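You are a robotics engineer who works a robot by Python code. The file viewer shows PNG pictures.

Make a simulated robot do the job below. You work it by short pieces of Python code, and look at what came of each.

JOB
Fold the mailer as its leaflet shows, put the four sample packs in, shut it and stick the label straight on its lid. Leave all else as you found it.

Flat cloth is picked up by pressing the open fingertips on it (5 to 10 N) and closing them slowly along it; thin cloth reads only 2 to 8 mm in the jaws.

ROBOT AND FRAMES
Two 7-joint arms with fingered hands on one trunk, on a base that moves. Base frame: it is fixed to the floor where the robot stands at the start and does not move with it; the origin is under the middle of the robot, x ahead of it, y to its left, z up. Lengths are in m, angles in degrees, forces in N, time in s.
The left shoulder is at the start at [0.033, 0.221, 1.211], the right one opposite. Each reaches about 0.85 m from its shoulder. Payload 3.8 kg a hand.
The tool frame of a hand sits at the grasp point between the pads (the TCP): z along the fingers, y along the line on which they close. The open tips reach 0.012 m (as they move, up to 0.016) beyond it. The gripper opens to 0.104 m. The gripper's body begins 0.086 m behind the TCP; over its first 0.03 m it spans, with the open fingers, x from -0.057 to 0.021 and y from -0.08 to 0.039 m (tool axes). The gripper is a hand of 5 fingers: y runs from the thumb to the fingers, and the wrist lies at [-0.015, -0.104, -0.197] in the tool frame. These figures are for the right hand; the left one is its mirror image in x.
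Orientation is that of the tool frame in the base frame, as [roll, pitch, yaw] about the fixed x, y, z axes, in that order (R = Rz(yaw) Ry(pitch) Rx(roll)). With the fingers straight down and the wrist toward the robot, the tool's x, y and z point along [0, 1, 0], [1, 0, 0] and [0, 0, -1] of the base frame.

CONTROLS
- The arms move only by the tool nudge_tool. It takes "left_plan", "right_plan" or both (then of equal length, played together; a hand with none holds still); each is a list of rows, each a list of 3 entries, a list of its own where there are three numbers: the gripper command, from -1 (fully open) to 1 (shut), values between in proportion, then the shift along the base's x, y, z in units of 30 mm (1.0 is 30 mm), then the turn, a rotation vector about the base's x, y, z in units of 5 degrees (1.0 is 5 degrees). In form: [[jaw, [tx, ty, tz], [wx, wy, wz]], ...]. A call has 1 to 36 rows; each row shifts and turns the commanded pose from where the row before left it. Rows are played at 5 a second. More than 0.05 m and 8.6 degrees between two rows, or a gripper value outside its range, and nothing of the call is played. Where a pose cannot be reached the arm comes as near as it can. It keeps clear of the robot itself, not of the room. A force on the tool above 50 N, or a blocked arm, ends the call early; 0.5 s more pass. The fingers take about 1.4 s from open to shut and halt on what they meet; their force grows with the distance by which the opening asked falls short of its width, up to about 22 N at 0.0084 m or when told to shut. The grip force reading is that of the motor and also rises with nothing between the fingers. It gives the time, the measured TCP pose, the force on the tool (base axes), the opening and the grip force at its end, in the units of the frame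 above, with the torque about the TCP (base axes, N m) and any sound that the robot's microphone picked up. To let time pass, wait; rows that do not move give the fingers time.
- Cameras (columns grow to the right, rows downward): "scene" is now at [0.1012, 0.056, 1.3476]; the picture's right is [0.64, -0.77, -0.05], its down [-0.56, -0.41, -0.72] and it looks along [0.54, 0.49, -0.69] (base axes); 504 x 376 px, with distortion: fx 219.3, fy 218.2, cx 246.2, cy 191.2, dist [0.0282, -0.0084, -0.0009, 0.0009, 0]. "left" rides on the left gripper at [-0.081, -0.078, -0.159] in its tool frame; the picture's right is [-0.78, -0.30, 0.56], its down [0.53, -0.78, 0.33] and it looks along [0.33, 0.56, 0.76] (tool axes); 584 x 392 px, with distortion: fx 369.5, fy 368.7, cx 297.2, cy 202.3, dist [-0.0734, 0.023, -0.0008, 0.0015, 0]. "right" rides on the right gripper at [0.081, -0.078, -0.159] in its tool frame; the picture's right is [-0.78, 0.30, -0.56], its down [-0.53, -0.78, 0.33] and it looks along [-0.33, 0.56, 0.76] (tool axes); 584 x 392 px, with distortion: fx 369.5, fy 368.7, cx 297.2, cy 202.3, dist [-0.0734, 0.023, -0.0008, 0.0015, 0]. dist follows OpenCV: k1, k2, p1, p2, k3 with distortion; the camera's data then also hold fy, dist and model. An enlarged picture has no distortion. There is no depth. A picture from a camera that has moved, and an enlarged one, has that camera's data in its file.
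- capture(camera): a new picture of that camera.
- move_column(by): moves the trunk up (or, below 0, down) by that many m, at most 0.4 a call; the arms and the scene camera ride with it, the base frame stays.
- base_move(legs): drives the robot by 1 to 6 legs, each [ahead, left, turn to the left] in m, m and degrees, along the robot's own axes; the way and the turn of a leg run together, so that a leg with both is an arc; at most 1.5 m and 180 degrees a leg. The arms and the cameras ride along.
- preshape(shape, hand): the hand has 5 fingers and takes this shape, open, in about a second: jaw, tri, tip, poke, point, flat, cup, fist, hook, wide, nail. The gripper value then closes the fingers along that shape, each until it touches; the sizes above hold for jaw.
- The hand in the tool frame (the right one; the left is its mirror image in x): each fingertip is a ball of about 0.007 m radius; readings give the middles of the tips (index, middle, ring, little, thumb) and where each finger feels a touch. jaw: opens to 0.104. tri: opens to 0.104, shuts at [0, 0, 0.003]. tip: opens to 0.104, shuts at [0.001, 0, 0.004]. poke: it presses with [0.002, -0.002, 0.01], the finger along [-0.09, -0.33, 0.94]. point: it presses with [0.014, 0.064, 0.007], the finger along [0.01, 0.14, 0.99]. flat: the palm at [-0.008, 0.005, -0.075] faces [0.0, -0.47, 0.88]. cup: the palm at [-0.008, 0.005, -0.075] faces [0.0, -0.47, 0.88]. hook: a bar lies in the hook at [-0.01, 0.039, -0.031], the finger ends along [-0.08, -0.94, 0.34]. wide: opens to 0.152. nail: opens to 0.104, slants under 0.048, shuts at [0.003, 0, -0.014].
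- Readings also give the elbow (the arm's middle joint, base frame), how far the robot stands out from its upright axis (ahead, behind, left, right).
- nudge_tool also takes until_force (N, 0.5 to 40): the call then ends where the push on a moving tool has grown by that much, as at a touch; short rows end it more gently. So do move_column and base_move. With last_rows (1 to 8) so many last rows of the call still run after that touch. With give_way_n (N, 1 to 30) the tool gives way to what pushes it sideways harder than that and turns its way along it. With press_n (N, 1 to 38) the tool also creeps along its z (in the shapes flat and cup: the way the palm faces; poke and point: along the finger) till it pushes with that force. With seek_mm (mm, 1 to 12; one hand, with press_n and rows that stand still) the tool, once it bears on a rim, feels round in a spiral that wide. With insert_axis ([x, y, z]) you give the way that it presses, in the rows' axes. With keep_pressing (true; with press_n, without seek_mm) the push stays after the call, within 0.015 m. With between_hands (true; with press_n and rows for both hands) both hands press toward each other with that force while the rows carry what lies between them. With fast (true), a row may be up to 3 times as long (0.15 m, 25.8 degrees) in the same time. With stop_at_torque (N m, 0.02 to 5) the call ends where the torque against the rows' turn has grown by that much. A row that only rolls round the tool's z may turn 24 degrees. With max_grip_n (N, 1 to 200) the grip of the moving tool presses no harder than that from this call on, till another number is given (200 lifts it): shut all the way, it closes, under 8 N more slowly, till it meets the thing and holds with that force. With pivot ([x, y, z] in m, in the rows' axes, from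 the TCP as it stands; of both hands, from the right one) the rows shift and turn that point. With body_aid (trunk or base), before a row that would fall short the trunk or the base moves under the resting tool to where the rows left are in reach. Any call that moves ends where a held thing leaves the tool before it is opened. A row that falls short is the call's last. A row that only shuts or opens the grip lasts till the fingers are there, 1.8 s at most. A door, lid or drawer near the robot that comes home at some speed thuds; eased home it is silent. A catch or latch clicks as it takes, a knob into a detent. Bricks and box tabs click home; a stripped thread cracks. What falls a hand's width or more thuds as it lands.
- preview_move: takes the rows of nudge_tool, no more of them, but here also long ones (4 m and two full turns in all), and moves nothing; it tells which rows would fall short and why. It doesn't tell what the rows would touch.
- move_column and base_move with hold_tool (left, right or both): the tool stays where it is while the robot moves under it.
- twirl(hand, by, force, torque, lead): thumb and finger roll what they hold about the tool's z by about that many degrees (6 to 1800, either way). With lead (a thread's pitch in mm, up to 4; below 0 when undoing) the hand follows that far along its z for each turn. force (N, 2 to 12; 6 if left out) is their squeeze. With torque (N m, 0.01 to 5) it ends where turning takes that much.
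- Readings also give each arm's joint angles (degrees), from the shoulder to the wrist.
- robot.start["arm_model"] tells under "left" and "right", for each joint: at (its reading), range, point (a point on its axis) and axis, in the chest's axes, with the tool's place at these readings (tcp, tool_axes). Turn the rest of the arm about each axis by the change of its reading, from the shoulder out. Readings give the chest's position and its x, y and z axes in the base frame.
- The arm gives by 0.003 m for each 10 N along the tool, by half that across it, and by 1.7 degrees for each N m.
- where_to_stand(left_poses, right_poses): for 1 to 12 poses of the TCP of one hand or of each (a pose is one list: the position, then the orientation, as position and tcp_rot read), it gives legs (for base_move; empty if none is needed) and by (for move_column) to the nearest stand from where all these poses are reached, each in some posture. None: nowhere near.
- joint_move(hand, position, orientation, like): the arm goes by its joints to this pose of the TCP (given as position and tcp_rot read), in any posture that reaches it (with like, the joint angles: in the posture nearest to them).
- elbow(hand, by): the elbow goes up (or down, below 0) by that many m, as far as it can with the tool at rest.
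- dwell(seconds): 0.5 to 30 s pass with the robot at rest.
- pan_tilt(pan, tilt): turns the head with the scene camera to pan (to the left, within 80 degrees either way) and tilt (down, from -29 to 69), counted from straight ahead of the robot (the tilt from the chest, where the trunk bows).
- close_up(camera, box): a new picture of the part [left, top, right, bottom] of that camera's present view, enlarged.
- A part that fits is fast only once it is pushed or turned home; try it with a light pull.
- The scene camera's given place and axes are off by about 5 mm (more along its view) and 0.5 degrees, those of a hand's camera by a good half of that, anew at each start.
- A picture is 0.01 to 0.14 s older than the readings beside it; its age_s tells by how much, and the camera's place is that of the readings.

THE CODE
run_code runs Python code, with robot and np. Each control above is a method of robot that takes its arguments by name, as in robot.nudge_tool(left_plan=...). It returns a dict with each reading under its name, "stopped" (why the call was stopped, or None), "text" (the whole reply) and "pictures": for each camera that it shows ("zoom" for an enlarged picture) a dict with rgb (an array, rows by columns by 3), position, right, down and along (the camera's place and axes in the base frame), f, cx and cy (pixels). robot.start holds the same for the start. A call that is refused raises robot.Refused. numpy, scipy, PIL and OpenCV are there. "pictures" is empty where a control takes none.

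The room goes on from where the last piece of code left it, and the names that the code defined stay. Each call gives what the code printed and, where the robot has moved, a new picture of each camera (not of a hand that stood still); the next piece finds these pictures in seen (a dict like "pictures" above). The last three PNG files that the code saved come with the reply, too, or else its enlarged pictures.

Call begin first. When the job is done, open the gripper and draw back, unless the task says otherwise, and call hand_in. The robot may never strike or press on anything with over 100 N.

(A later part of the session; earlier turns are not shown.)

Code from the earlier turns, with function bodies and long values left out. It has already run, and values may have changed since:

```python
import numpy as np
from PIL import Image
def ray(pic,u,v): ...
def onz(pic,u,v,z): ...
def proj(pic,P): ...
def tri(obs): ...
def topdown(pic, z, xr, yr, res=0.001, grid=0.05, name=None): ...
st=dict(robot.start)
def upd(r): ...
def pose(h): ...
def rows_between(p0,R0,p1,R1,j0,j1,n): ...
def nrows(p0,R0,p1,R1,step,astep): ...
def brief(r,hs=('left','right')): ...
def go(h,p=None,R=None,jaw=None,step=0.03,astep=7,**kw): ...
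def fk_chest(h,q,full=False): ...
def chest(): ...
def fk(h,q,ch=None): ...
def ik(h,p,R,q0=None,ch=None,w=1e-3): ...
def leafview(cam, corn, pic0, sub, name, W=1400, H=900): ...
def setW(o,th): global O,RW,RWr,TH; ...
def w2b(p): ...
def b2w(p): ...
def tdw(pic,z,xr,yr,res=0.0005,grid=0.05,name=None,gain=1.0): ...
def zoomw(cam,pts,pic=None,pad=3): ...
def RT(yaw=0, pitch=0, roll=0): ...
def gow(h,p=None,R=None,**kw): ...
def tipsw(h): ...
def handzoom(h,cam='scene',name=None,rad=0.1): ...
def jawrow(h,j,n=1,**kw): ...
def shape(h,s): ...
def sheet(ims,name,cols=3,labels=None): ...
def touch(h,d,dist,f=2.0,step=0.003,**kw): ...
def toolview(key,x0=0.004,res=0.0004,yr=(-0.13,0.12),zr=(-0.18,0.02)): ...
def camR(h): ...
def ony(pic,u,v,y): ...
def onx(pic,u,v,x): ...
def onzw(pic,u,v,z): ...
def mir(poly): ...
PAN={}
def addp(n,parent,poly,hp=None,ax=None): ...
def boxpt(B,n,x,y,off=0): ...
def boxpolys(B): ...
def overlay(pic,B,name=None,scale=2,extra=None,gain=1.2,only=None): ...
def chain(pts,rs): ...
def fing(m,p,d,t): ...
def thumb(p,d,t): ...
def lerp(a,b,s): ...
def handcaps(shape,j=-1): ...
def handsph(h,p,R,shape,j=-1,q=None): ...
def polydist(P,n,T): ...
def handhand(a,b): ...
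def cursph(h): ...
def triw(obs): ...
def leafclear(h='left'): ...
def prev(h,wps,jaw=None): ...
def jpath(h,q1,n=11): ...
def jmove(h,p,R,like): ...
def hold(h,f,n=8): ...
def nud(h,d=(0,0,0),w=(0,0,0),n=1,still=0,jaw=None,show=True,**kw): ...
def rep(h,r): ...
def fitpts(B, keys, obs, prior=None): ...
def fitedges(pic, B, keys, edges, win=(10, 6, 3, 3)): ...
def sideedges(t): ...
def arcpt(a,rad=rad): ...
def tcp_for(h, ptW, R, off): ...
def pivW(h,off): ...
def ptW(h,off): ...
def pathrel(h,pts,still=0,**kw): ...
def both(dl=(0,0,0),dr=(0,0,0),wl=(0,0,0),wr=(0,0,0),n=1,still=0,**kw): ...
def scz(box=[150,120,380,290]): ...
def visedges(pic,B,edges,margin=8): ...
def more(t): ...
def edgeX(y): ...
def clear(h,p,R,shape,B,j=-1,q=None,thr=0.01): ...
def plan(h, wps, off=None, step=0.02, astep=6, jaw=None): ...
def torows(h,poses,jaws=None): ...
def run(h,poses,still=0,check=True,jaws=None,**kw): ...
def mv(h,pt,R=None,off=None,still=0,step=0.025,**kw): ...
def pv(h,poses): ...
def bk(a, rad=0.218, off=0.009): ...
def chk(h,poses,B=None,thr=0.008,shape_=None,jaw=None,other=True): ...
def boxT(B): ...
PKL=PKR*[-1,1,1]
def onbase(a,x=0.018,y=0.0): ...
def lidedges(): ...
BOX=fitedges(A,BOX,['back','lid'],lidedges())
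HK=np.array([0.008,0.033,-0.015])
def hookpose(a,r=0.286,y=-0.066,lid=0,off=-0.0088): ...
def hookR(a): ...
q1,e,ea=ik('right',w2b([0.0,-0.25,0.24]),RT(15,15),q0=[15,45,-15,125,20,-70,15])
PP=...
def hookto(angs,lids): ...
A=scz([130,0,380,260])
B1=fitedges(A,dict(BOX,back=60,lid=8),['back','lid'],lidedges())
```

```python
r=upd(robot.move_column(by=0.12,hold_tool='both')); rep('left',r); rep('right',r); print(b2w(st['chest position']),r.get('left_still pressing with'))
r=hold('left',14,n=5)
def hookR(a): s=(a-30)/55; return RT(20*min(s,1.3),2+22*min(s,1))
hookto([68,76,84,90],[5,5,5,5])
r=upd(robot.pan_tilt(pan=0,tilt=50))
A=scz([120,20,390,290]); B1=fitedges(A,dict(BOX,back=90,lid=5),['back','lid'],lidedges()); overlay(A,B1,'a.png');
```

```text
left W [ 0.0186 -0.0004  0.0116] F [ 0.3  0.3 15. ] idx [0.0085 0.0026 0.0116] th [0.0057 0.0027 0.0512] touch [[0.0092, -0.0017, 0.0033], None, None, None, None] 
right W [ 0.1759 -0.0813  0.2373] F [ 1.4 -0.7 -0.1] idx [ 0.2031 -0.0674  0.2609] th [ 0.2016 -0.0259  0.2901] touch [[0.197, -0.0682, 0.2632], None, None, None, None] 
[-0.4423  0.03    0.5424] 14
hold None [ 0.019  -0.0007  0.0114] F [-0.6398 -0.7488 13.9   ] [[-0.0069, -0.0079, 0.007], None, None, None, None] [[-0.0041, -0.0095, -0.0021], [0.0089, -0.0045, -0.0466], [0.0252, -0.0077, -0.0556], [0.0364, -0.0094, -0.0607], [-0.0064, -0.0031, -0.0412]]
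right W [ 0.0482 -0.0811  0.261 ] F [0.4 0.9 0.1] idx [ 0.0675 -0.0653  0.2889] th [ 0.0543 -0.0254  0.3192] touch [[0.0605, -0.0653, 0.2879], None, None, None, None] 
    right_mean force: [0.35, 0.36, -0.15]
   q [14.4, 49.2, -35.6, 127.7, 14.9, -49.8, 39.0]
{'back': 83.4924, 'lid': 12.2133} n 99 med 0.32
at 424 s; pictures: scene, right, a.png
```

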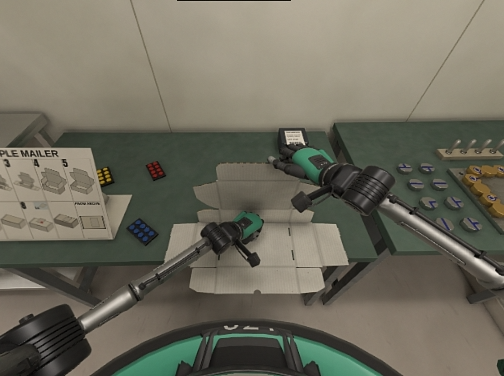

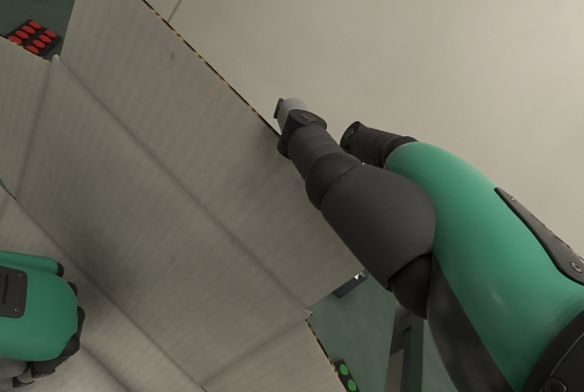

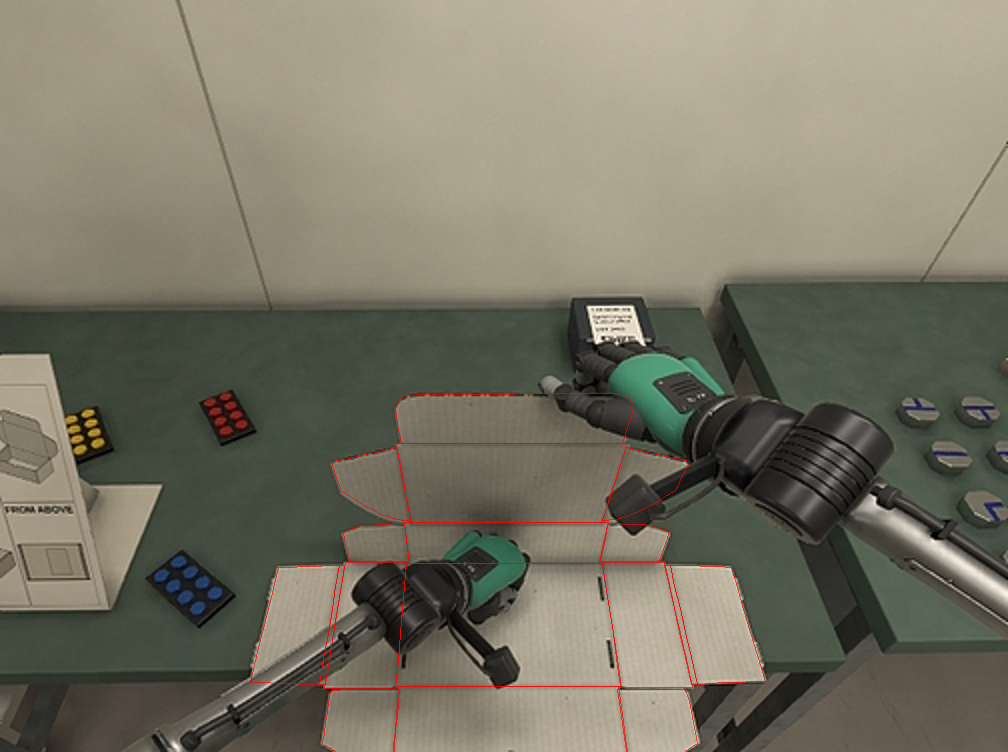

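```python
z=zoomw('scene',[[0.05,-0.08,0],[0.1,-0.22,0.09],[0.02,-0.22,0]])
hookto([82,74,66,60],[5,3,0,-2])
A=scz([150,120,360,300]); B1=fitedges(A,dict(BOX,back=68,lid=0),['back','lid','tuck'],lidedges(),win=(16,10,6,3,3)); overlay(A,B1,'a.png')
Image.fromarray(z['rgb']).resize((1008,752),Image.BICUBIC).save('b.png')
```

```text
right W [ 0.2076 -0.0801  0.2172] F [0.6 0.5 0.1] idx [ 0.2337 -0.0665  0.2415] th [ 0.2334 -0.025   0.2703] touch [] 
    right_mean force: [0.15, -0.11, -0.19]
   q [39.3, 25.3, -42.6, 85.4, 19.1, -54.3, 30.9]
{'back': 57.5451, 'lid': -0.8752, 'tuck': -3.358} n 99 med 0.75
at 429 s; pictures: scene, right, a.png, b.png
```

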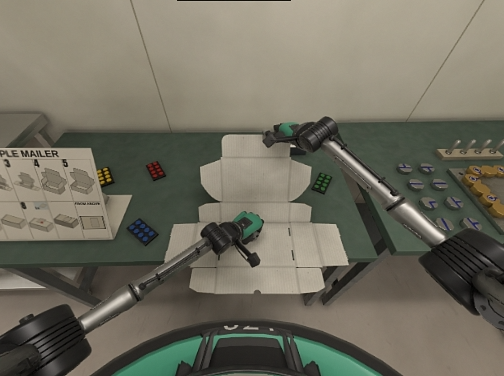

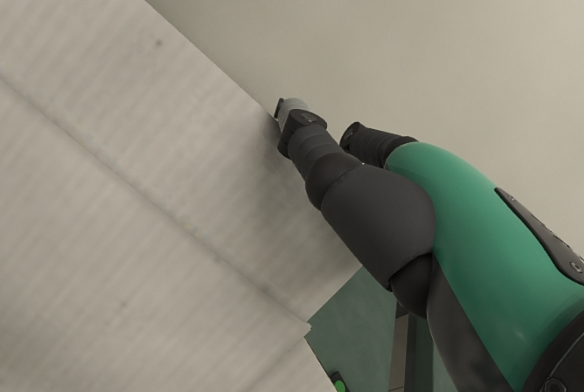

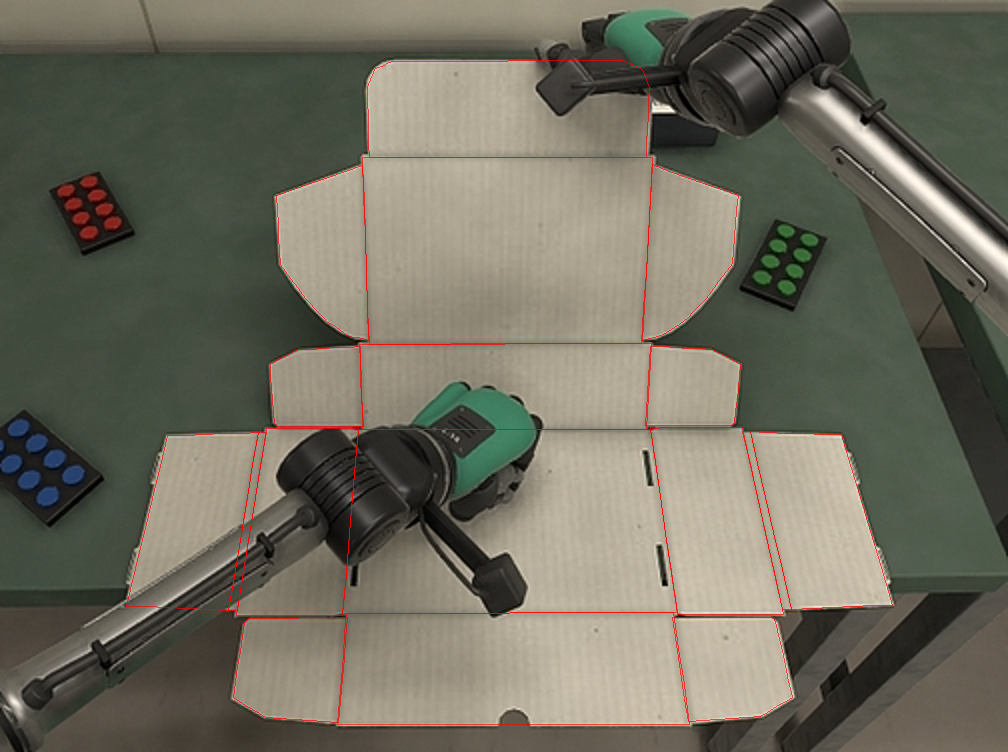

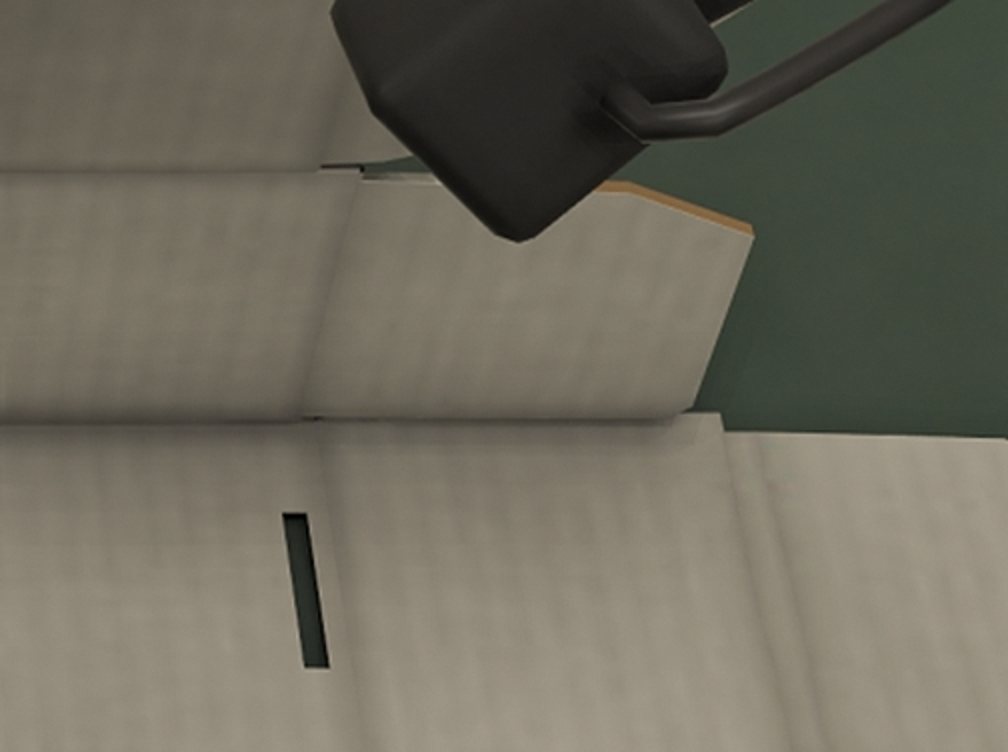

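```python
hookto([52],[-2])
A=scz([150,120,360,300]); B1=fitedges(A,dict(BOX,back=57,lid=-1),['x','y','yaw'],sideedges('R')+[('inL',(.076,.208),(.073,.284)),('front',(-.1555,-.02),(-.1555,-.12)),('front',(-.1555,.02),(-.1555,.12))])
B1=fitedges(A,B1,['back','lid'],lidedges()); 
robot.dwell(seconds=5)
A=scz([150,120,360,300]); B1=fitedges(A,B1,['back','lid'],lidedges()); overlay(A,B1,'a.png');
```

```text
right W [ 0.2361 -0.0793  0.1981] F [ 1.4 -0.4 -0.6] idx [ 0.2643 -0.0669  0.2205] th [ 0.2678 -0.025   0.2486] touch [] 
    right_mean force: [0.07, 0.12, -0.34]
   q [44.6, 19.1, -43.4, 71.9, 19.8, -53.4, 29.1]
{'x': -0.0007, 'y': -0.0, 'yaw': 0.0523} n 97 med 0.24
{'back': 50.3027, 'lid': 1.5213} n 100 med 0.75
{'back': 50.5804, 'lid': 1.215} n 98 med 0.87
at 435 s; pictures: scene, right, a.png
```

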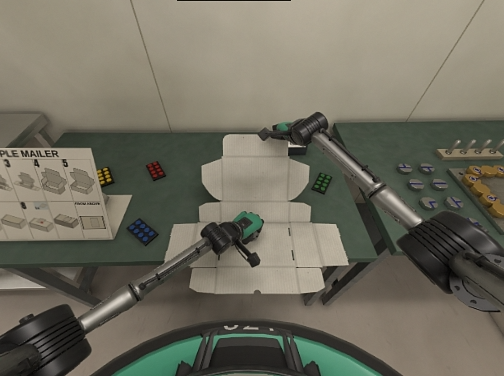

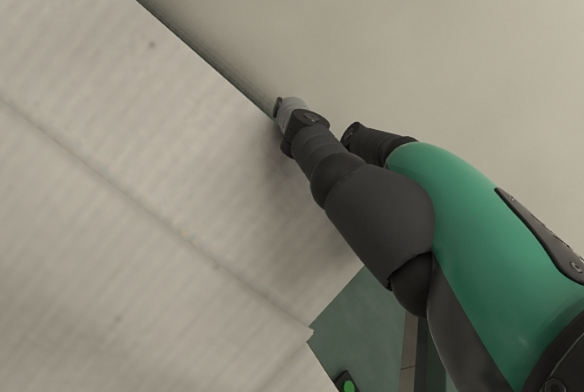

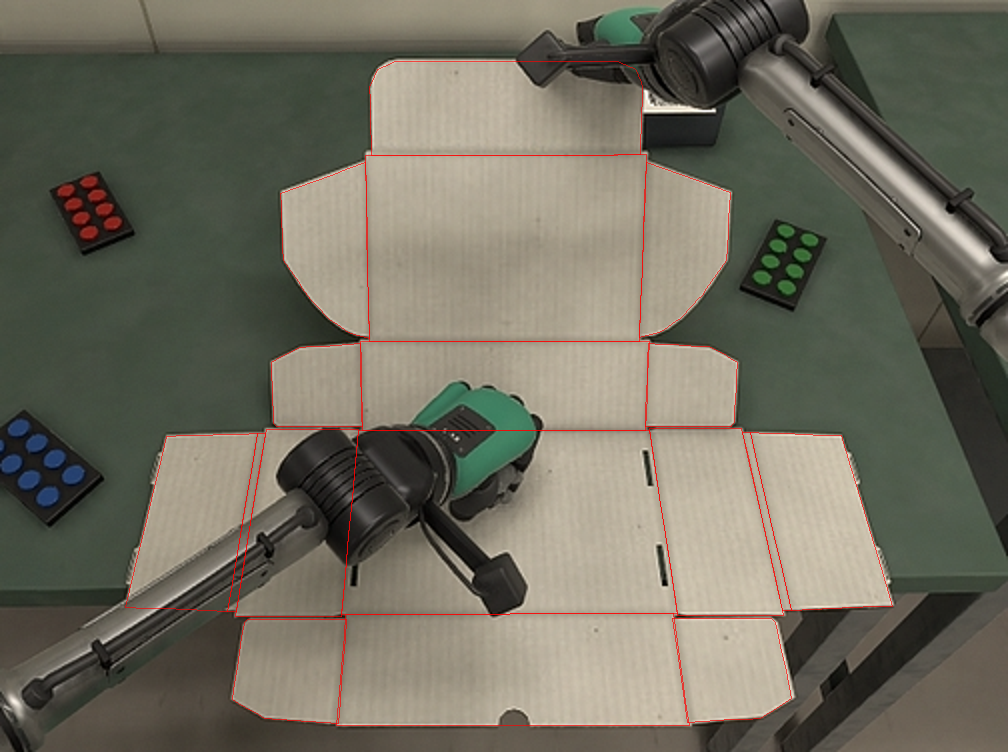

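```python
for n,p in PAN.items():
    if p['hp'] is not None: p['hp'][2]=0.003
hookto([44],[-2])
A=scz([150,120,360,300]); B1=fitedges(A,B1,['back','lid'],lidedges()); overlay(A,B1,'a.png')
print(onx(seen['right'],230,88,0.27))
```

```text
right W [ 0.2666 -0.076   0.1681] F [-0.2  0.6 -0.3] idx [ 0.2965 -0.0646  0.1888] th [ 0.3053 -0.0225  0.2162] touch [None, None, None, None, [0.299, -0.0249, 0.2101]] 
    right_mean force: [0.67, 0.25, 0.57]
   q [50.5, 11.2, -44.0, 53.5, 19.4, -48.9, 27.5]
{'back': 44.5272, 'lid': -0.3424} n 98 med 0.25
[0.27   0.004  0.2334]
at 438 s; pictures: scene, right, a.png
```

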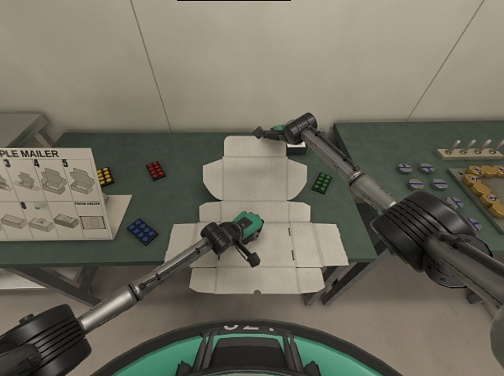

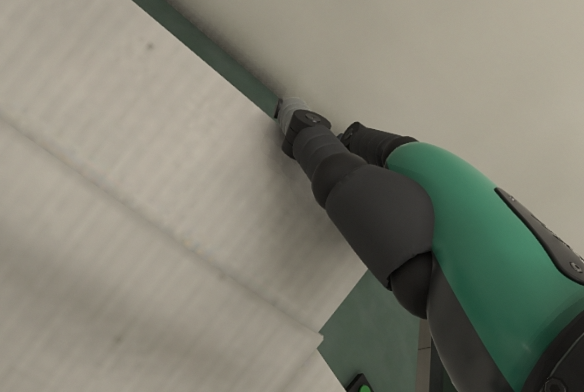

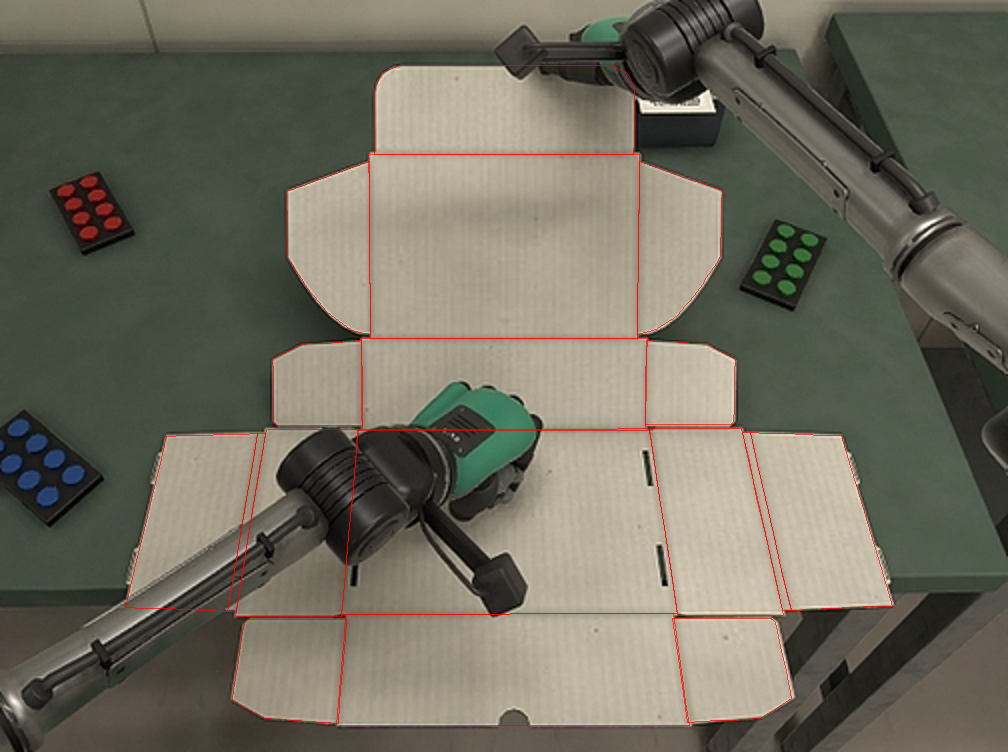

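```python
mv('right',hookpose(48,r=0.286,lid=-2)[0],hookR(48),HK,step=0.01)
mv('right',hookpose(48,r=0.335,lid=-2)[0],hookR(48),HK,step=0.01,still=3)
A=scz([150,120,360,300]); B1=fitedges(A,dict(B1,back=52),['back','lid'],lidedges(),win=(16,10,6,3,3))
robot.dwell(seconds=5)
A=scz([150,120,360,300]); B1=fitedges(A,B1,['back','lid'],lidedges()); overlay(A,B1,'a.png');
```

```text
right W [ 0.2509 -0.0773  0.183 ] F [ 1.7 -0.4  0. ] idx [ 0.2801 -0.0655  0.2045] th [ 0.2872 -0.0224  0.2309] touch [None, None, None, None, [0.282, -0.0247, 0.2248]] 
   q [47.1, 15.2, -43.5, 63.7, 19.0, -51.9, 28.7]
right W [ 0.2844 -0.0787  0.2189] F [ 0.6 -0.3  0.2] idx [ 0.3134 -0.0667  0.2405] th [ 0.3202 -0.0236  0.2669] touch [] 
    right_mean force: [-0.05, 0.23, -0.03]
   q [55.0, 11.2, -42.4, 53.2, 22.8, -51.2, 23.1]
{'back': 47.665, 'lid': 1.5483} n 106 med 0.24
{'back': 47.3867, 'lid': 1.94} n 106 med 0.25
at 445 s; pictures: scene, right, a.png
```

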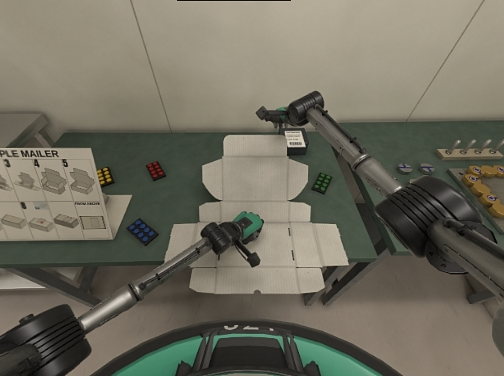

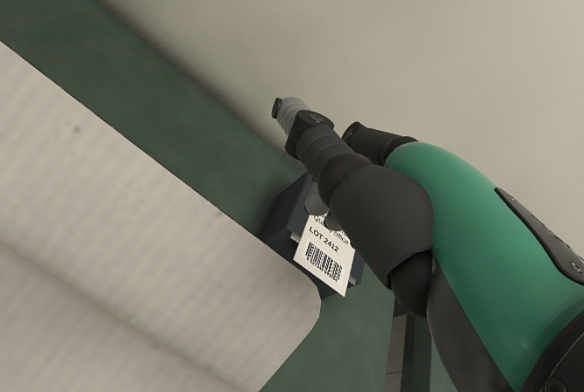

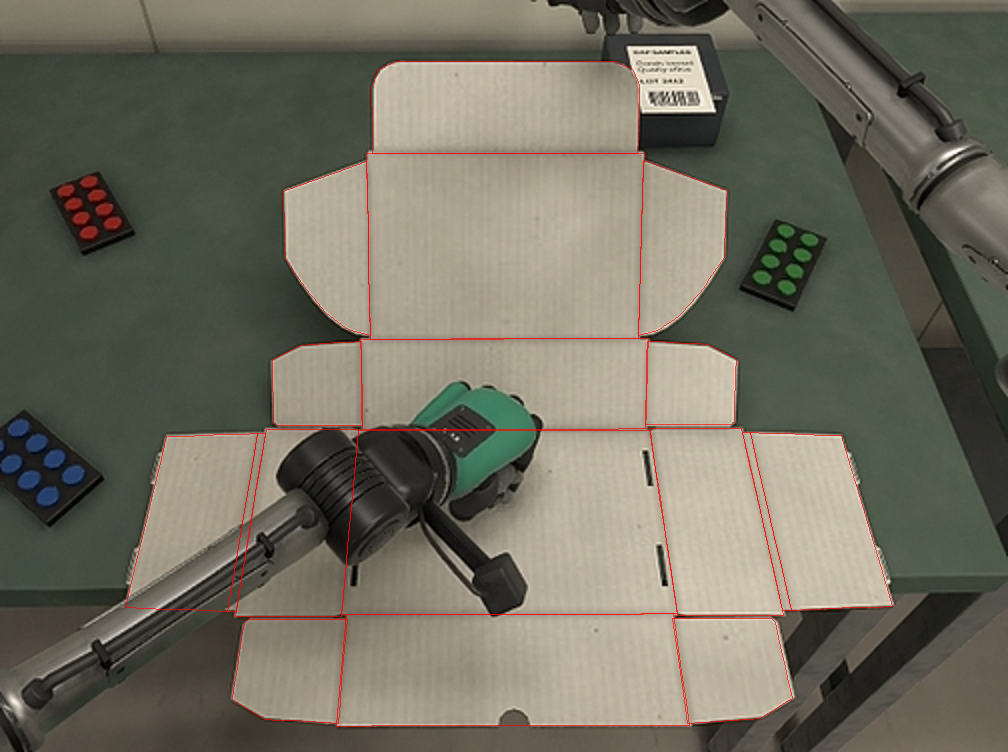

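```python
mv('right',hookpose(46,r=0.335,lid=0)[0],hookR(46),HK,step=0.01)
mv('right',hookpose(46,r=0.288,lid=0)[0],hookR(46),HK,step=0.01)
hookto([52,60,68,76,84,90],[2,4,5,5,5,5])
def meas(B,keys=['back','lid'],win=(16,10,6,3,3)):
    global A
    A=scz([150,110,360,300]); return fitedges(A,B,keys,lidedges(),win=win)
B1=meas(dict(B1,back=84,lid=12))
r=upd(robot.dwell(seconds=20)); rep('right',r)
B1=meas(B1)
hookto([82,74,68],[5,3,2]); mv('right',hookpose(62,r=0.335,lid=0)[0],hookR(62),HK,step=0.01,still=3)
B1=meas(dict(B1,back=52,lid=3)); overlay(A,B1,'a.png');
```

```text
right W [ 0.2885 -0.0783  0.2167] F [ 0.7  0.5 -0.9] idx [ 0.3179 -0.0665  0.238 ] th [ 0.3252 -0.0233  0.2643] touch [] 
   q [55.8, 10.2, -42.4, 51.1, 22.7, -51.0, 23.2]
right W [ 0.2559 -0.0779  0.1836] F [ 0.1  0.5 -0.5] idx [ 0.2854 -0.0666  0.2048] th [ 0.2933 -0.0238  0.2315] touch [] 
   q [48.7, 14.5, -44.4, 61.0, 20.0, -51.7, 29.3]
right W [ 0.0506 -0.082   0.2607] F [ 0.3 -0.4  0.2] idx [ 0.0711 -0.0651  0.2892] th [ 0.0586 -0.0244  0.3176] touch [[0.0642, -0.0655, 0.2885], None, None, None, None] 
    right_mean force: [0.44, 0.37, -0.33]
   q [15.3, 49.3, -36.4, 127.7, 14.4, -50.5, 39.6]
{'back': 87.552, 'lid': 6.9618} n 95 med 0.25
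right W [ 0.0502 -0.0819  0.2606] F [ 0.8 -0.4 -0.1] idx [ 0.0693 -0.065   0.2894] th [ 0.0582 -0.0243  0.3175] touch [[0.0619, -0.0664, 0.2887], None, None, None, None] 
    right_mean force: [0.51, 0.21, 0.07]
{'back': 87.3025, 'lid': 7.6476} n 95 med 0.5
right W [ 0.1591 -0.08    0.2439] F [ 0.1 -0.1 -0.2] idx [ 0.1828 -0.0662  0.2702] th [ 0.1806 -0.0232  0.298 ] touch [] 
    right_mean force: [0.41, -0.08, -0.08]
   q [33.5, 33.1, -41.4, 101.3, 19.4, -56.4, 33.5]
right W [ 0.2186 -0.0787  0.2725] F [-0.4  0.   0.1] idx [ 0.2439 -0.0651  0.2974] th [ 0.2445 -0.0215  0.3244] touch [] 
    right_mean force: [-0.15, 0.22, -0.31]
   q [44.9, 25.5, -41.7, 86.5, 24.0, -59.2, 27.7]
{'back': 62.8248, 'lid': -3.1094} n 106 med 0.49
at 479 s; pictures: scene, right, a.png
```

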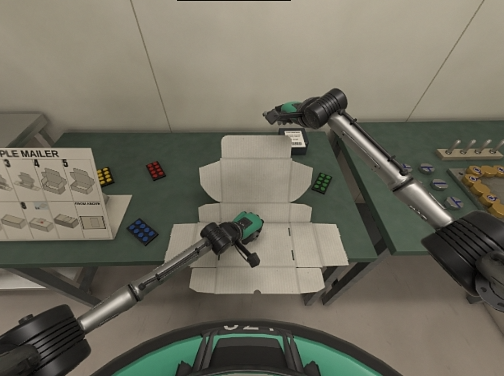

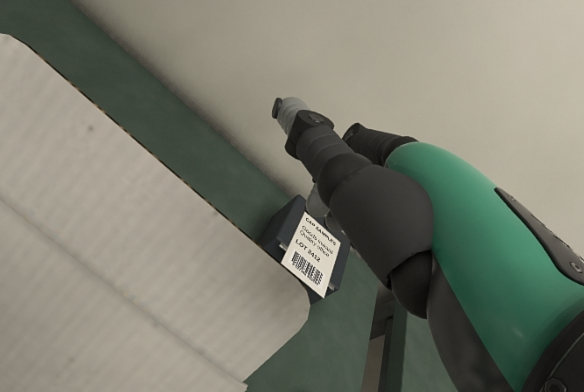

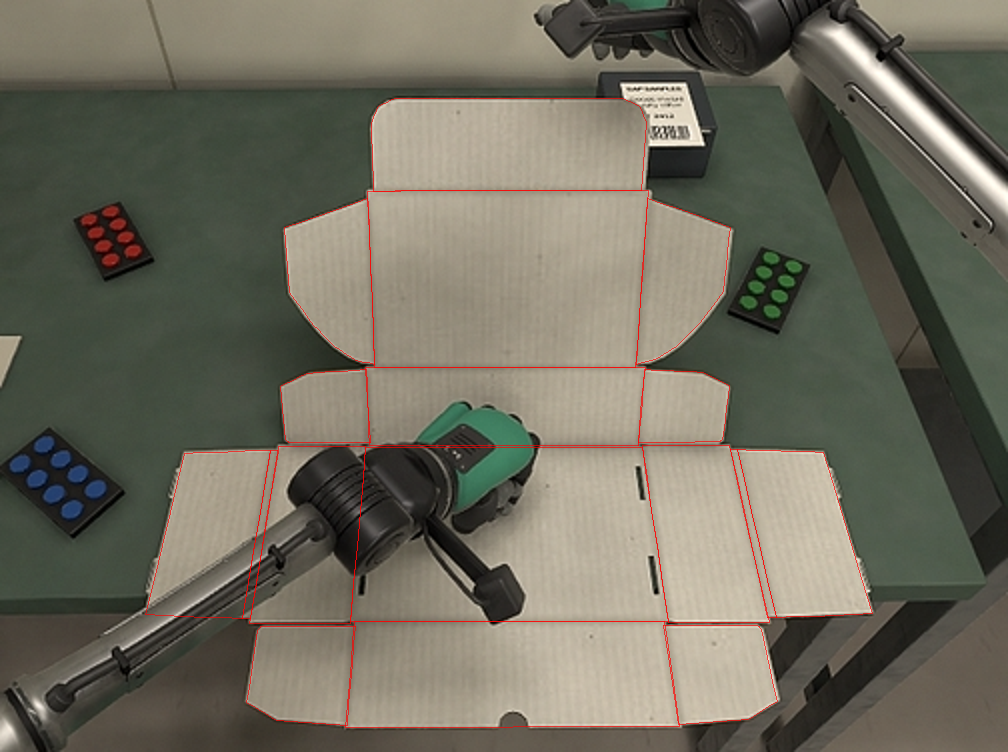

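```python
r=nud('left',[0,0,0.015],n=3)
RLh=RT(-40,27)
mv('left',[0.008,0.0,0.018],RLh,PKL,step=0.01)
r=touch('left',[0,0,-1],0.014,3.0,0.001); r=hold('left',11)
p,R=pose('left')
for a in (110,115,120): print(a,clear('left',b2w(p),R,'poke',dict(BOX,back=a,lid=10),-1,st['left_joint angles'],0.03))
PP=plan('right',[(hookpose(a,lid=l)[0],hookR(a)) for a,l in ((60,0),(75,6),(90,7),(100,7),(108,8),(116,8))],HK,step=0.02); pv('right',PP); chk('right',PP[-2:],dict(BOX,back=116,lid=8))
```

```text
left W [0.019  0.0024 0.0171] F [ 0.2 -0.1  0.4] idx [0.0183 0.0002 0.0147] th [0.0063 0.005  0.0568] touch [] 
left W [0.0068 0.0028 0.0236] F [-0.  -0.5 -0.6] idx [ 0.0079 -0.      0.0221] th [-0.014   0.0116  0.0588] touch [] 
   q [4.5, 20.2, -45.9, 86.0, 5.5, -10.9, 12.6]
touch stopped in row 14 (left hand): the force on the tool changed by as much as was asked; the commanded pose now lies on the row's line, as far along as the tool got W [0.0071 0.0017 0.0117] F [-0.3626 -0.5182  2.4   ] tips [ 0.0083 -0.0011  0.0102]
hold None [0.0073 0.0017 0.0112] F [-2.7826  1.8701 11.1   ] [[-0.0041, 0.0031, 0.0105], None, None, None, None] [[-0.0015, 0.0001, 0.0033], [0.0089, -0.0045, -0.0466], [0.0252, -0.0077, -0.0556], [0.0364, -0.0094, -0.0607], [-0.0064, -0.0031, -0.0412]]
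110 {'base': (-1.6, (-2, 1, 3)), 'back': (18.7, (41, 19, -56)), 'lid': (7.5, (44, 20, -82)), 'table': (1.4, (-2, 1, 3))}
115 {'base': (-1.6, (-2, 1, 3)), 'back': (12.0, (41, 19, -56)), 'lid': (-1.9, (44, 20, -82)), 'table': (1.4, (-2, 1, 3))}
120 {'base': (-1.6, (-2, 1, 3)), 'back': (5.4, (40, 19, -51)), 'lid': (-11.3, (44, 20, -82)), 'table': (1.4, (-2, 1, 3))}
20 right hand would fall short: row 20 (row 20: joint 4 at its end (1 is at the shoulder); short by 0.011 m and 0.0 degrees; the last pose is in reach with the trunk moved by -0.4 m; with body_aid the robot looks for a place from which the rows are in reach)
chk 2 {'tuck': (-1.4, (8, 33, -15), 1)} other hand (159.1, [8.0, 33.0, -15.0], [-81.0, -78.0, -159.0], 1)
at 486 s; pictures: scene, left
```

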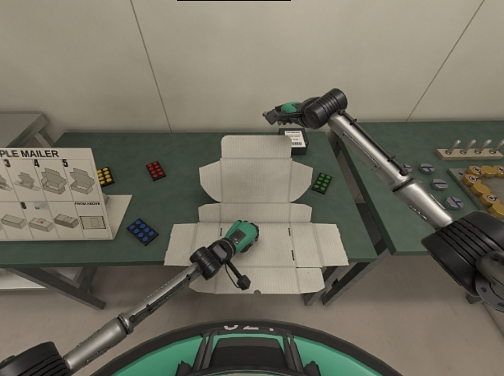

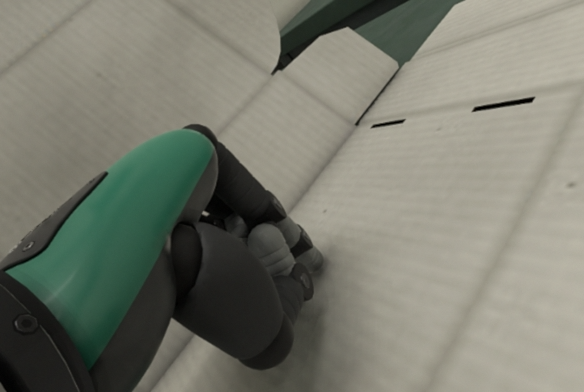

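```python
r=nud('left',[0,0,0.012],n=3)
RLh=RT(-12,25)
mv('left',[-0.002,0.01,0.018],RLh,PKL,step=0.01)
r=touch('left',[0,0,-1],0.014,3.0,0.001); r=hold('left',11)
p,R=pose('left')
for a in (115,120): print(a,clear('left',b2w(p),R,'poke',dict(BOX,back=a,lid=10),-1,st['left_joint angles'],0.03))
def hookR(a): return RT(np.interp(a,[30,85,116],[0,20,38]),np.interp(a,[30,85,116],[2,20,12]))
PP=plan('right',[(hookpose(a,lid=l)[0],hookR(a)) for a,l in ((60,0),(75,6),(90,7),(100,7),(108,8),(116,8))],HK,step=0.02); pv('right',PP); chk('right',PP[-1:],dict(BOX,back=116,lid=8))
```

```text
left W [0.0084 0.0034 0.0166] F [-0.7 -0.4 -0.4] idx [0.0089 0.0008 0.0139] th [-0.0124  0.0122  0.0518] touch [] 
left W [-0.005   0.0123  0.0194] F [-0.5 -1.1 -0.1] idx [-0.0035  0.0102  0.0167] th [-0.0261  0.0106  0.0555] touch [] 
   q [1.2, 15.0, -52.0, 88.8, -50.5, -39.1, 74.8]
touch stopped in row 13 (left hand): the force on the tool changed by as much as was asked; the commanded pose now lies on the row's line, as far along as the tool got W [-0.004   0.0116  0.0102] F [ 0.9586 -0.2849  1.6   ] tips [-0.0024  0.0095  0.0075]
hold None [-0.0036  0.011   0.0097] F [-1.6092  3.7122 10.3   ] [[-0.0042, 0.0028, 0.0094], None, None, None, None] [[-0.0017, 0.0006, 0.0033], [0.0089, -0.0045, -0.0466], [0.0252, -0.0077, -0.0556], [0.0364, -0.0094, -0.0607], [-0.0064, -0.0031, -0.0412]]
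115 {'base': (-3.1, (-2, 1, 3)), 'front': (23.8, (-8, -43, -51)), 'lid': (20.0, (28, 25, -80)), 'table': (-0.1, (-2, 1, 3))}
120 {'base': (-3.1, (-2, 1, 3)), 'front': (23.8, (-8, -43, -51)), 'back': (24.4, (11, 31, -35)), 'lid': (9.1, (28, 25, -80)), 'table': (-0.1, (-2, 1, 3))}
20 every row is in reach
chk 1 {'tuck': (-1.4, (8, 33, -15), 0)} other hand (130.9, [8.0, 33.0, -15.0], [-81.0, -78.0, -159.0], 0)
at 494 s; pictures: scene, left
```

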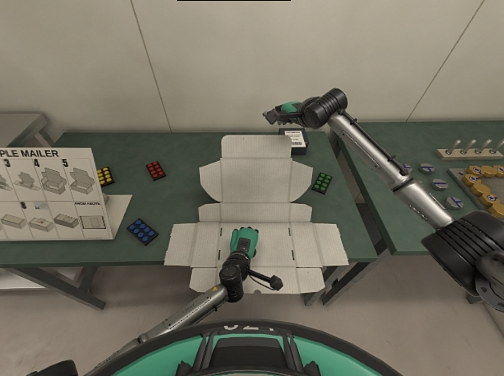

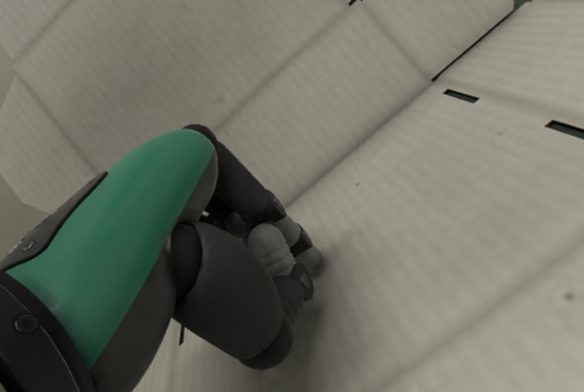

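```python
mv('right',hookpose(58,r=0.335,lid=0)[0],hookR(58),HK,step=0.01)
mv('right',hookpose(58,r=0.290,lid=0)[0],hookR(58),HK,step=0.01)
hookto([64,72,80,90,98,106,112],[2,4,6,7,7,8,8])
r=upd(robot.dwell(seconds=3))
Z1=scz([150,110,360,320]); overlay(Z1,dict(BOX,back=112,lid=8),'b.png')
hookto([106,100,94],[6,4,2]); 
run('right',plan('right',[(hookpose(88,r=0.297,lid=1)[0],hookR(88)),(hookpose(82,r=0.335,lid=0)[0],hookR(82))],HK,step=0.01),still=3)
B1=meas(dict(B1,back=86,lid=1)); overlay(A,B1,'a.png');
```

```text
right W [ 0.2358 -0.0797  0.2614] F [ 0.6 -0.6 -0.3] idx [ 0.2631 -0.0667  0.2845] th [ 0.2666 -0.0229  0.3109] touch [] 
   q [48.5, 21.9, -42.3, 78.3, 25.1, -60.4, 26.3]
right W [ 0.2119 -0.081   0.2223] F [-0.1  0.2 -0.1] idx [ 0.239  -0.068   0.2455] th [ 0.2426 -0.0242  0.2718] touch [] 
   q [42.2, 23.9, -42.8, 82.6, 21.6, -57.7, 29.3]
right W [-0.0664 -0.0897  0.2387] F [0.1 1.3 0.9] idx [-0.0471 -0.0659  0.2625] th [-0.0647 -0.026   0.2893] touch [[-0.0513, -0.0651, 0.2539], None, None, None, None] 
    right_mean force: [0.33, 0.05, 0.7]
   q [5.5, 67.6, -34.2, 141.2, 29.8, -46.2, 32.6]
right W [ 0.0376 -0.0833  0.2647] F [-0.1 -0.5  0.3] idx [ 0.0586 -0.0638  0.29  ] th [ 0.0469 -0.0229  0.3185] touch [] 
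    right_mean force: [0.16, -0.01, -0.02]
   q [19.9, 51.3, -36.9, 127.7, 27.3, -54.7, 32.8]
right W [ 0.1127 -0.0832  0.3085] F [-0.2 -0.2 -0.4] idx [ 0.1352 -0.0666  0.3345] th [ 0.1279 -0.0248  0.3632] touch [] 
    right_mean force: [-0.32, 0.15, -0.31]
   q [32.1, 40.9, -37.1, 116.8, 26.6, -62.4, 32.2]
{'back': 81.7549, 'lid': 2.3842} n 106 med 0.25
at 512 s; pictures: scene, right, b.png, a.png
```

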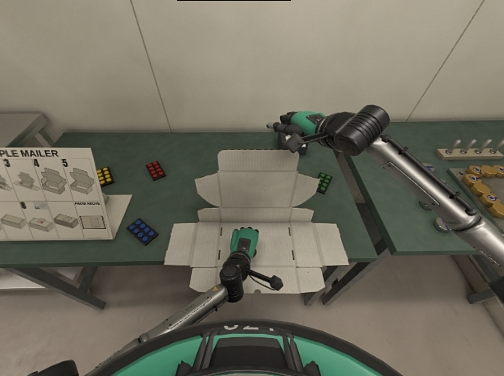

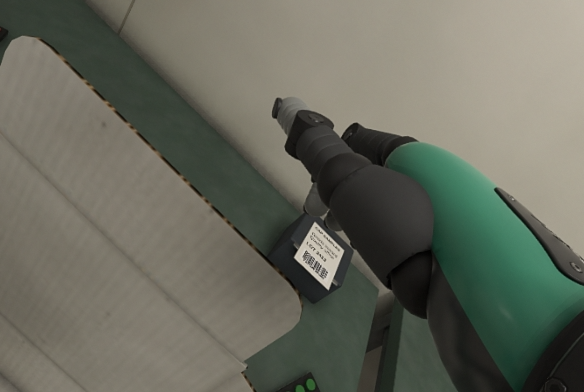

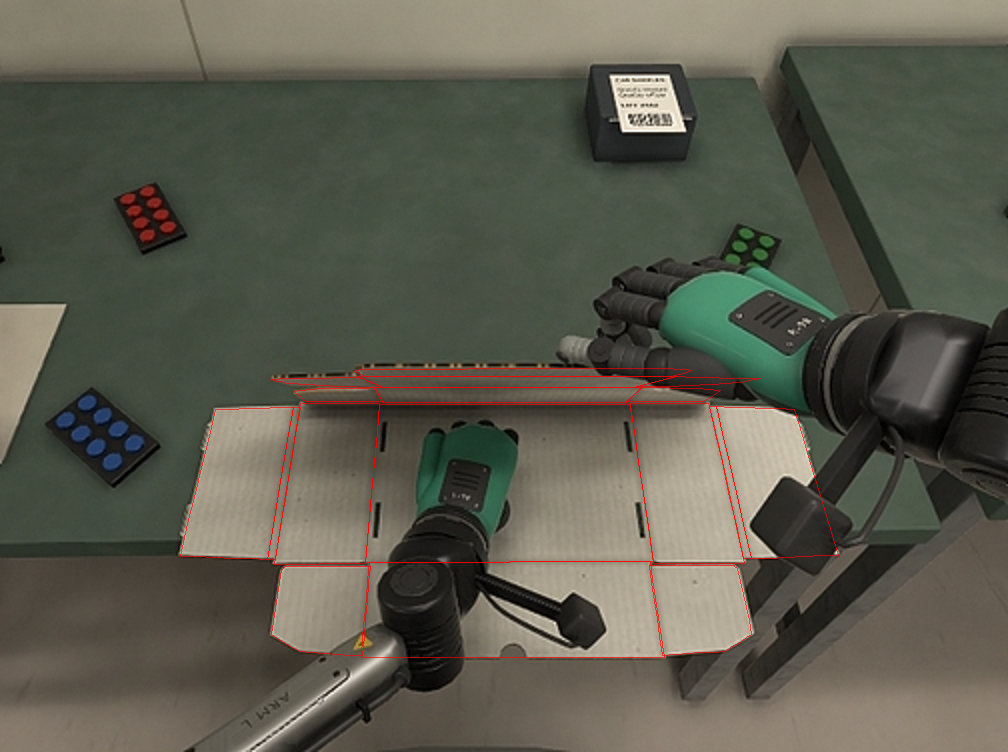

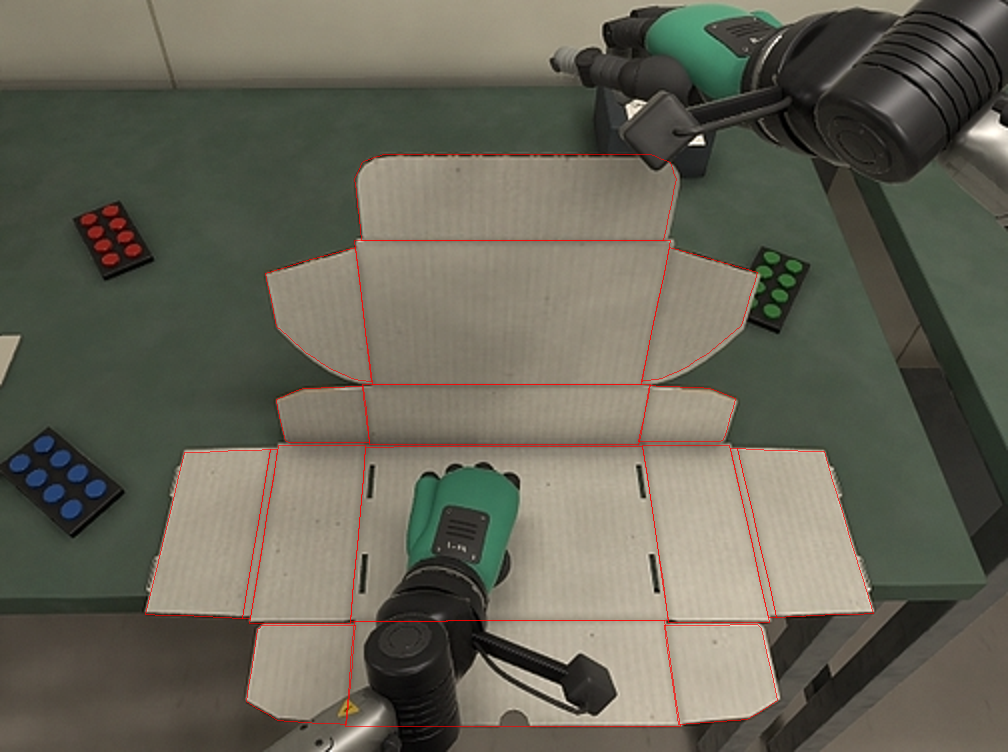

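```python
mv('right',hookpose(79,r=0.291,lid=1)[0],hookR(79),HK,step=0.01)
hookto([86,94,102,110,117],[3,5,7,8,8])
r=upd(robot.dwell(seconds=3))
hookto([110,104,98],[6,4,2]); 
run('right',plan('right',[(hookpose(92,r=0.297,lid=2)[0],hookR(90)),(hookpose(86,r=0.335,lid=1)[0],hookR(86))],HK,step=0.01),still=3)
B1=meas(dict(B1,back=86,lid=3)); overlay(A,B1,'a.png');
```

```text
right W [ 0.1156 -0.0821  0.2612] F [ 0.5 -0.7 -0.5] idx [ 0.1388 -0.0657  0.2867] th [ 0.1323 -0.0236  0.3152] touch [] 
   q [28.6, 39.5, -39.0, 112.9, 22.4, -57.8, 32.5]
right W [-0.0873 -0.0901  0.229 ] F [0.9 0.6 0. ] idx [-0.0702 -0.0664  0.2529] th [-0.0869 -0.026   0.2792] touch [[-0.0736, -0.0644, 0.2447], None, None, None, None] 
    right_mean force: [0.23, -0.02, 0.25]
   q [3.1, 71.2, -35.0, 143.0, 29.0, -43.5, 33.6]
right W [ 0.0208 -0.0849  0.2629] F [-0.5 -0.  -0.5] idx [ 0.0422 -0.0653  0.2892] th [ 0.0287 -0.0233  0.3156] touch [] 
    right_mean force: [-0.03, 0.14, -0.14]
   q [17.5, 54.1, -35.9, 130.5, 28.8, -54.1, 31.9]
right W [ 0.0838 -0.0857  0.3101] F [ 0.2 -1.   0.5] idx [ 0.1062 -0.0698  0.338 ] th [ 0.0966 -0.0273  0.3653] touch [] 
    right_mean force: [0.38, -0.03, 0.09]
   q [27.8, 45.2, -35.1, 123.1, 28.0, -61.3, 32.7]
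{'back': 89.1462, 'lid': 3.8969} n 106 med 0.25
at 528 s; pictures: scene, right, a.png
```

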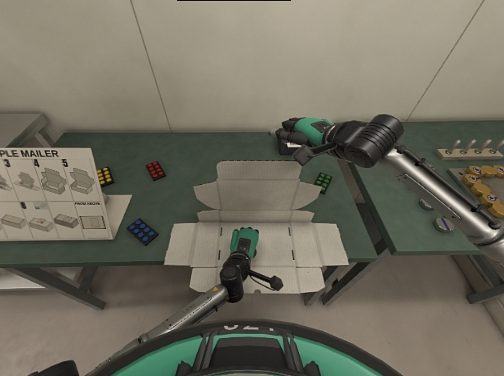

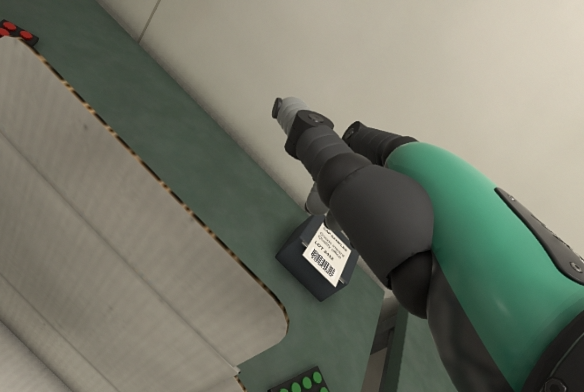

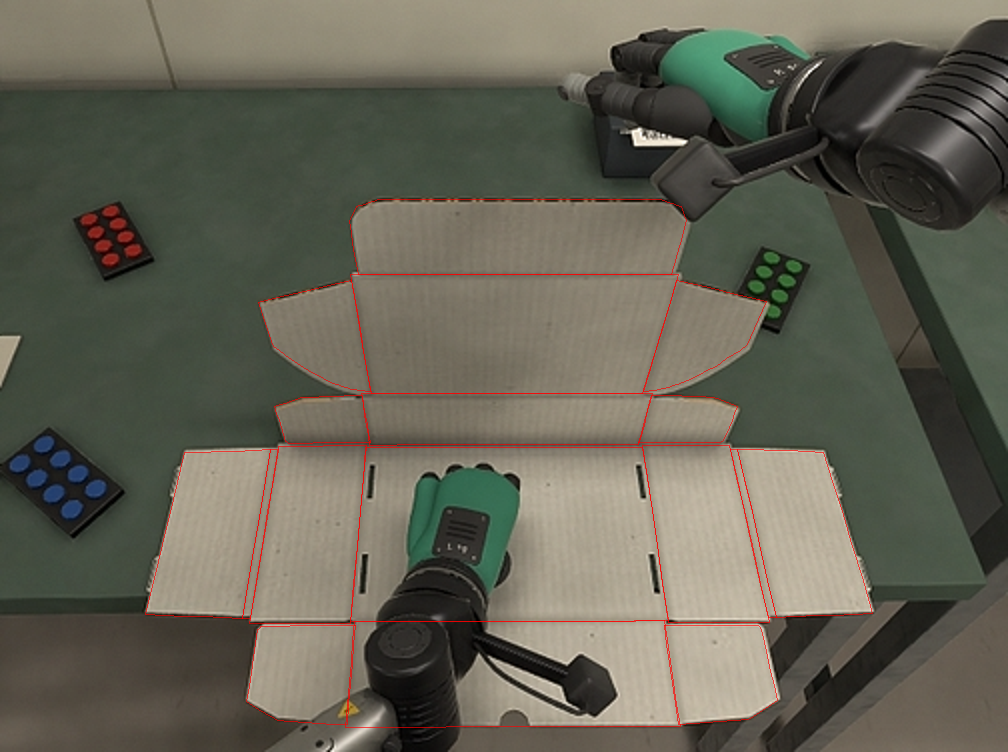

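```python
BOX=dict(B1)
PP=plan('right',[([0.09,-0.12,0.37],RT(25,15)),([0.0,-0.30,0.36],RT(30,15)),([-0.03,-0.33,0.25],RT(35,20))],HK,step=0.035); chk('right',PP); run('right',PP)
shape('right','point')
r=nud('left',[0,0,0.02],n=3)
PP=plan('left',[([-0.02,0.03,0.07],RT(-30,12)),([-0.008,0.035,0.07],RT(-80,0.3))]); chk('left',PP,thr=0.02); run('left',PP)
shape('left','tip')
r=upd(robot.move_column(by=-0.04)); print(b2w(st['chest position']),b2w(st['left_position']))
r=upd(robot.move_column(by=-0.07,hold_tool='left')); print(b2w(st['chest position']),b2w(st['left_position']),r['stopped'])
mv('left',[-0.008,0.035,0.02],RT(-80,0.3),step=0.01)
r=touch('left',[0,0,-1],0.015,2.0,0.0015); r=hold('left',16)
```

```text
chk 12 {} other hand (280.2, [8.0, 33.0, -15.0], [-8.0, 26.0, -80.0], 0)
right W [-0.0449 -0.3502  0.2253] F [ 0.   0.1 -0.3] idx [-0.0275 -0.3293  0.2534] th [-0.0477 -0.2905  0.2805] touch [] 
   q [77.5, 105.7, -108.8, 114.0, 155.3, -21.1, -88.5]
left W [-0.0032  0.0123  0.023 ] F [ 0.9  0.8 -0.1] idx [-0.0009  0.0101  0.0209] th [-0.0244  0.0105  0.059 ] touch [] 
chk 13 {} other hand (302.2, [-81.0, -78.0, -159.0], [14.0, 62.0, 0.0], 0)
left W [-0.0097  0.0355  0.0716] F [-0.6 -0.6 -0.3] idx [-0.0121  0.0357  0.0682] th [-0.0166  0.0377  0.1128] touch [] 
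   q [50.6, 34.0, -83.5, 88.6, 77.9, -40.4, -34.6]
[-0.4377  0.03    0.4985] [-0.0098  0.035   0.0316]
[-0.4235  0.03    0.428 ] [-0.0097  0.035   0.0317] None
left W [-0.0083  0.0344  0.0178] F [-0.2 -0.1  0.6] idx [ 0.0006 -0.023   0.0159] th [-0.0184  0.0923  0.0152] touch [] 
   q [40.2, 34.6, -60.6, 101.1, 65.8, -58.2, -30.7]
touch stopped in row 7 (left hand): the force on the tool changed by as much as was asked; the commanded pose now lies on the row's line, as far along as the tool got W [-0.0079  0.0353  0.0108] F [ 0.0674 -0.1243  0.7   ] tips [ 0.003  -0.0225  0.0094]
hold None [-0.0079  0.0351  0.0101] F [-1.21    1.1941 14.4   ] [[-0.0014, 0.0637, 0.0059], None, None, None, [-0.003, -0.066, 0.0071]] [[-0.0004, 0.06, 0.0008], [0.0089, -0.0045, -0.0466], [0.0252, -0.0077, -0.0556], [0.0355, -0.0083, -0.0609], [0.0003, -0.0617, 0.0012]]
at 546 s; pictures: scene, right, left
```

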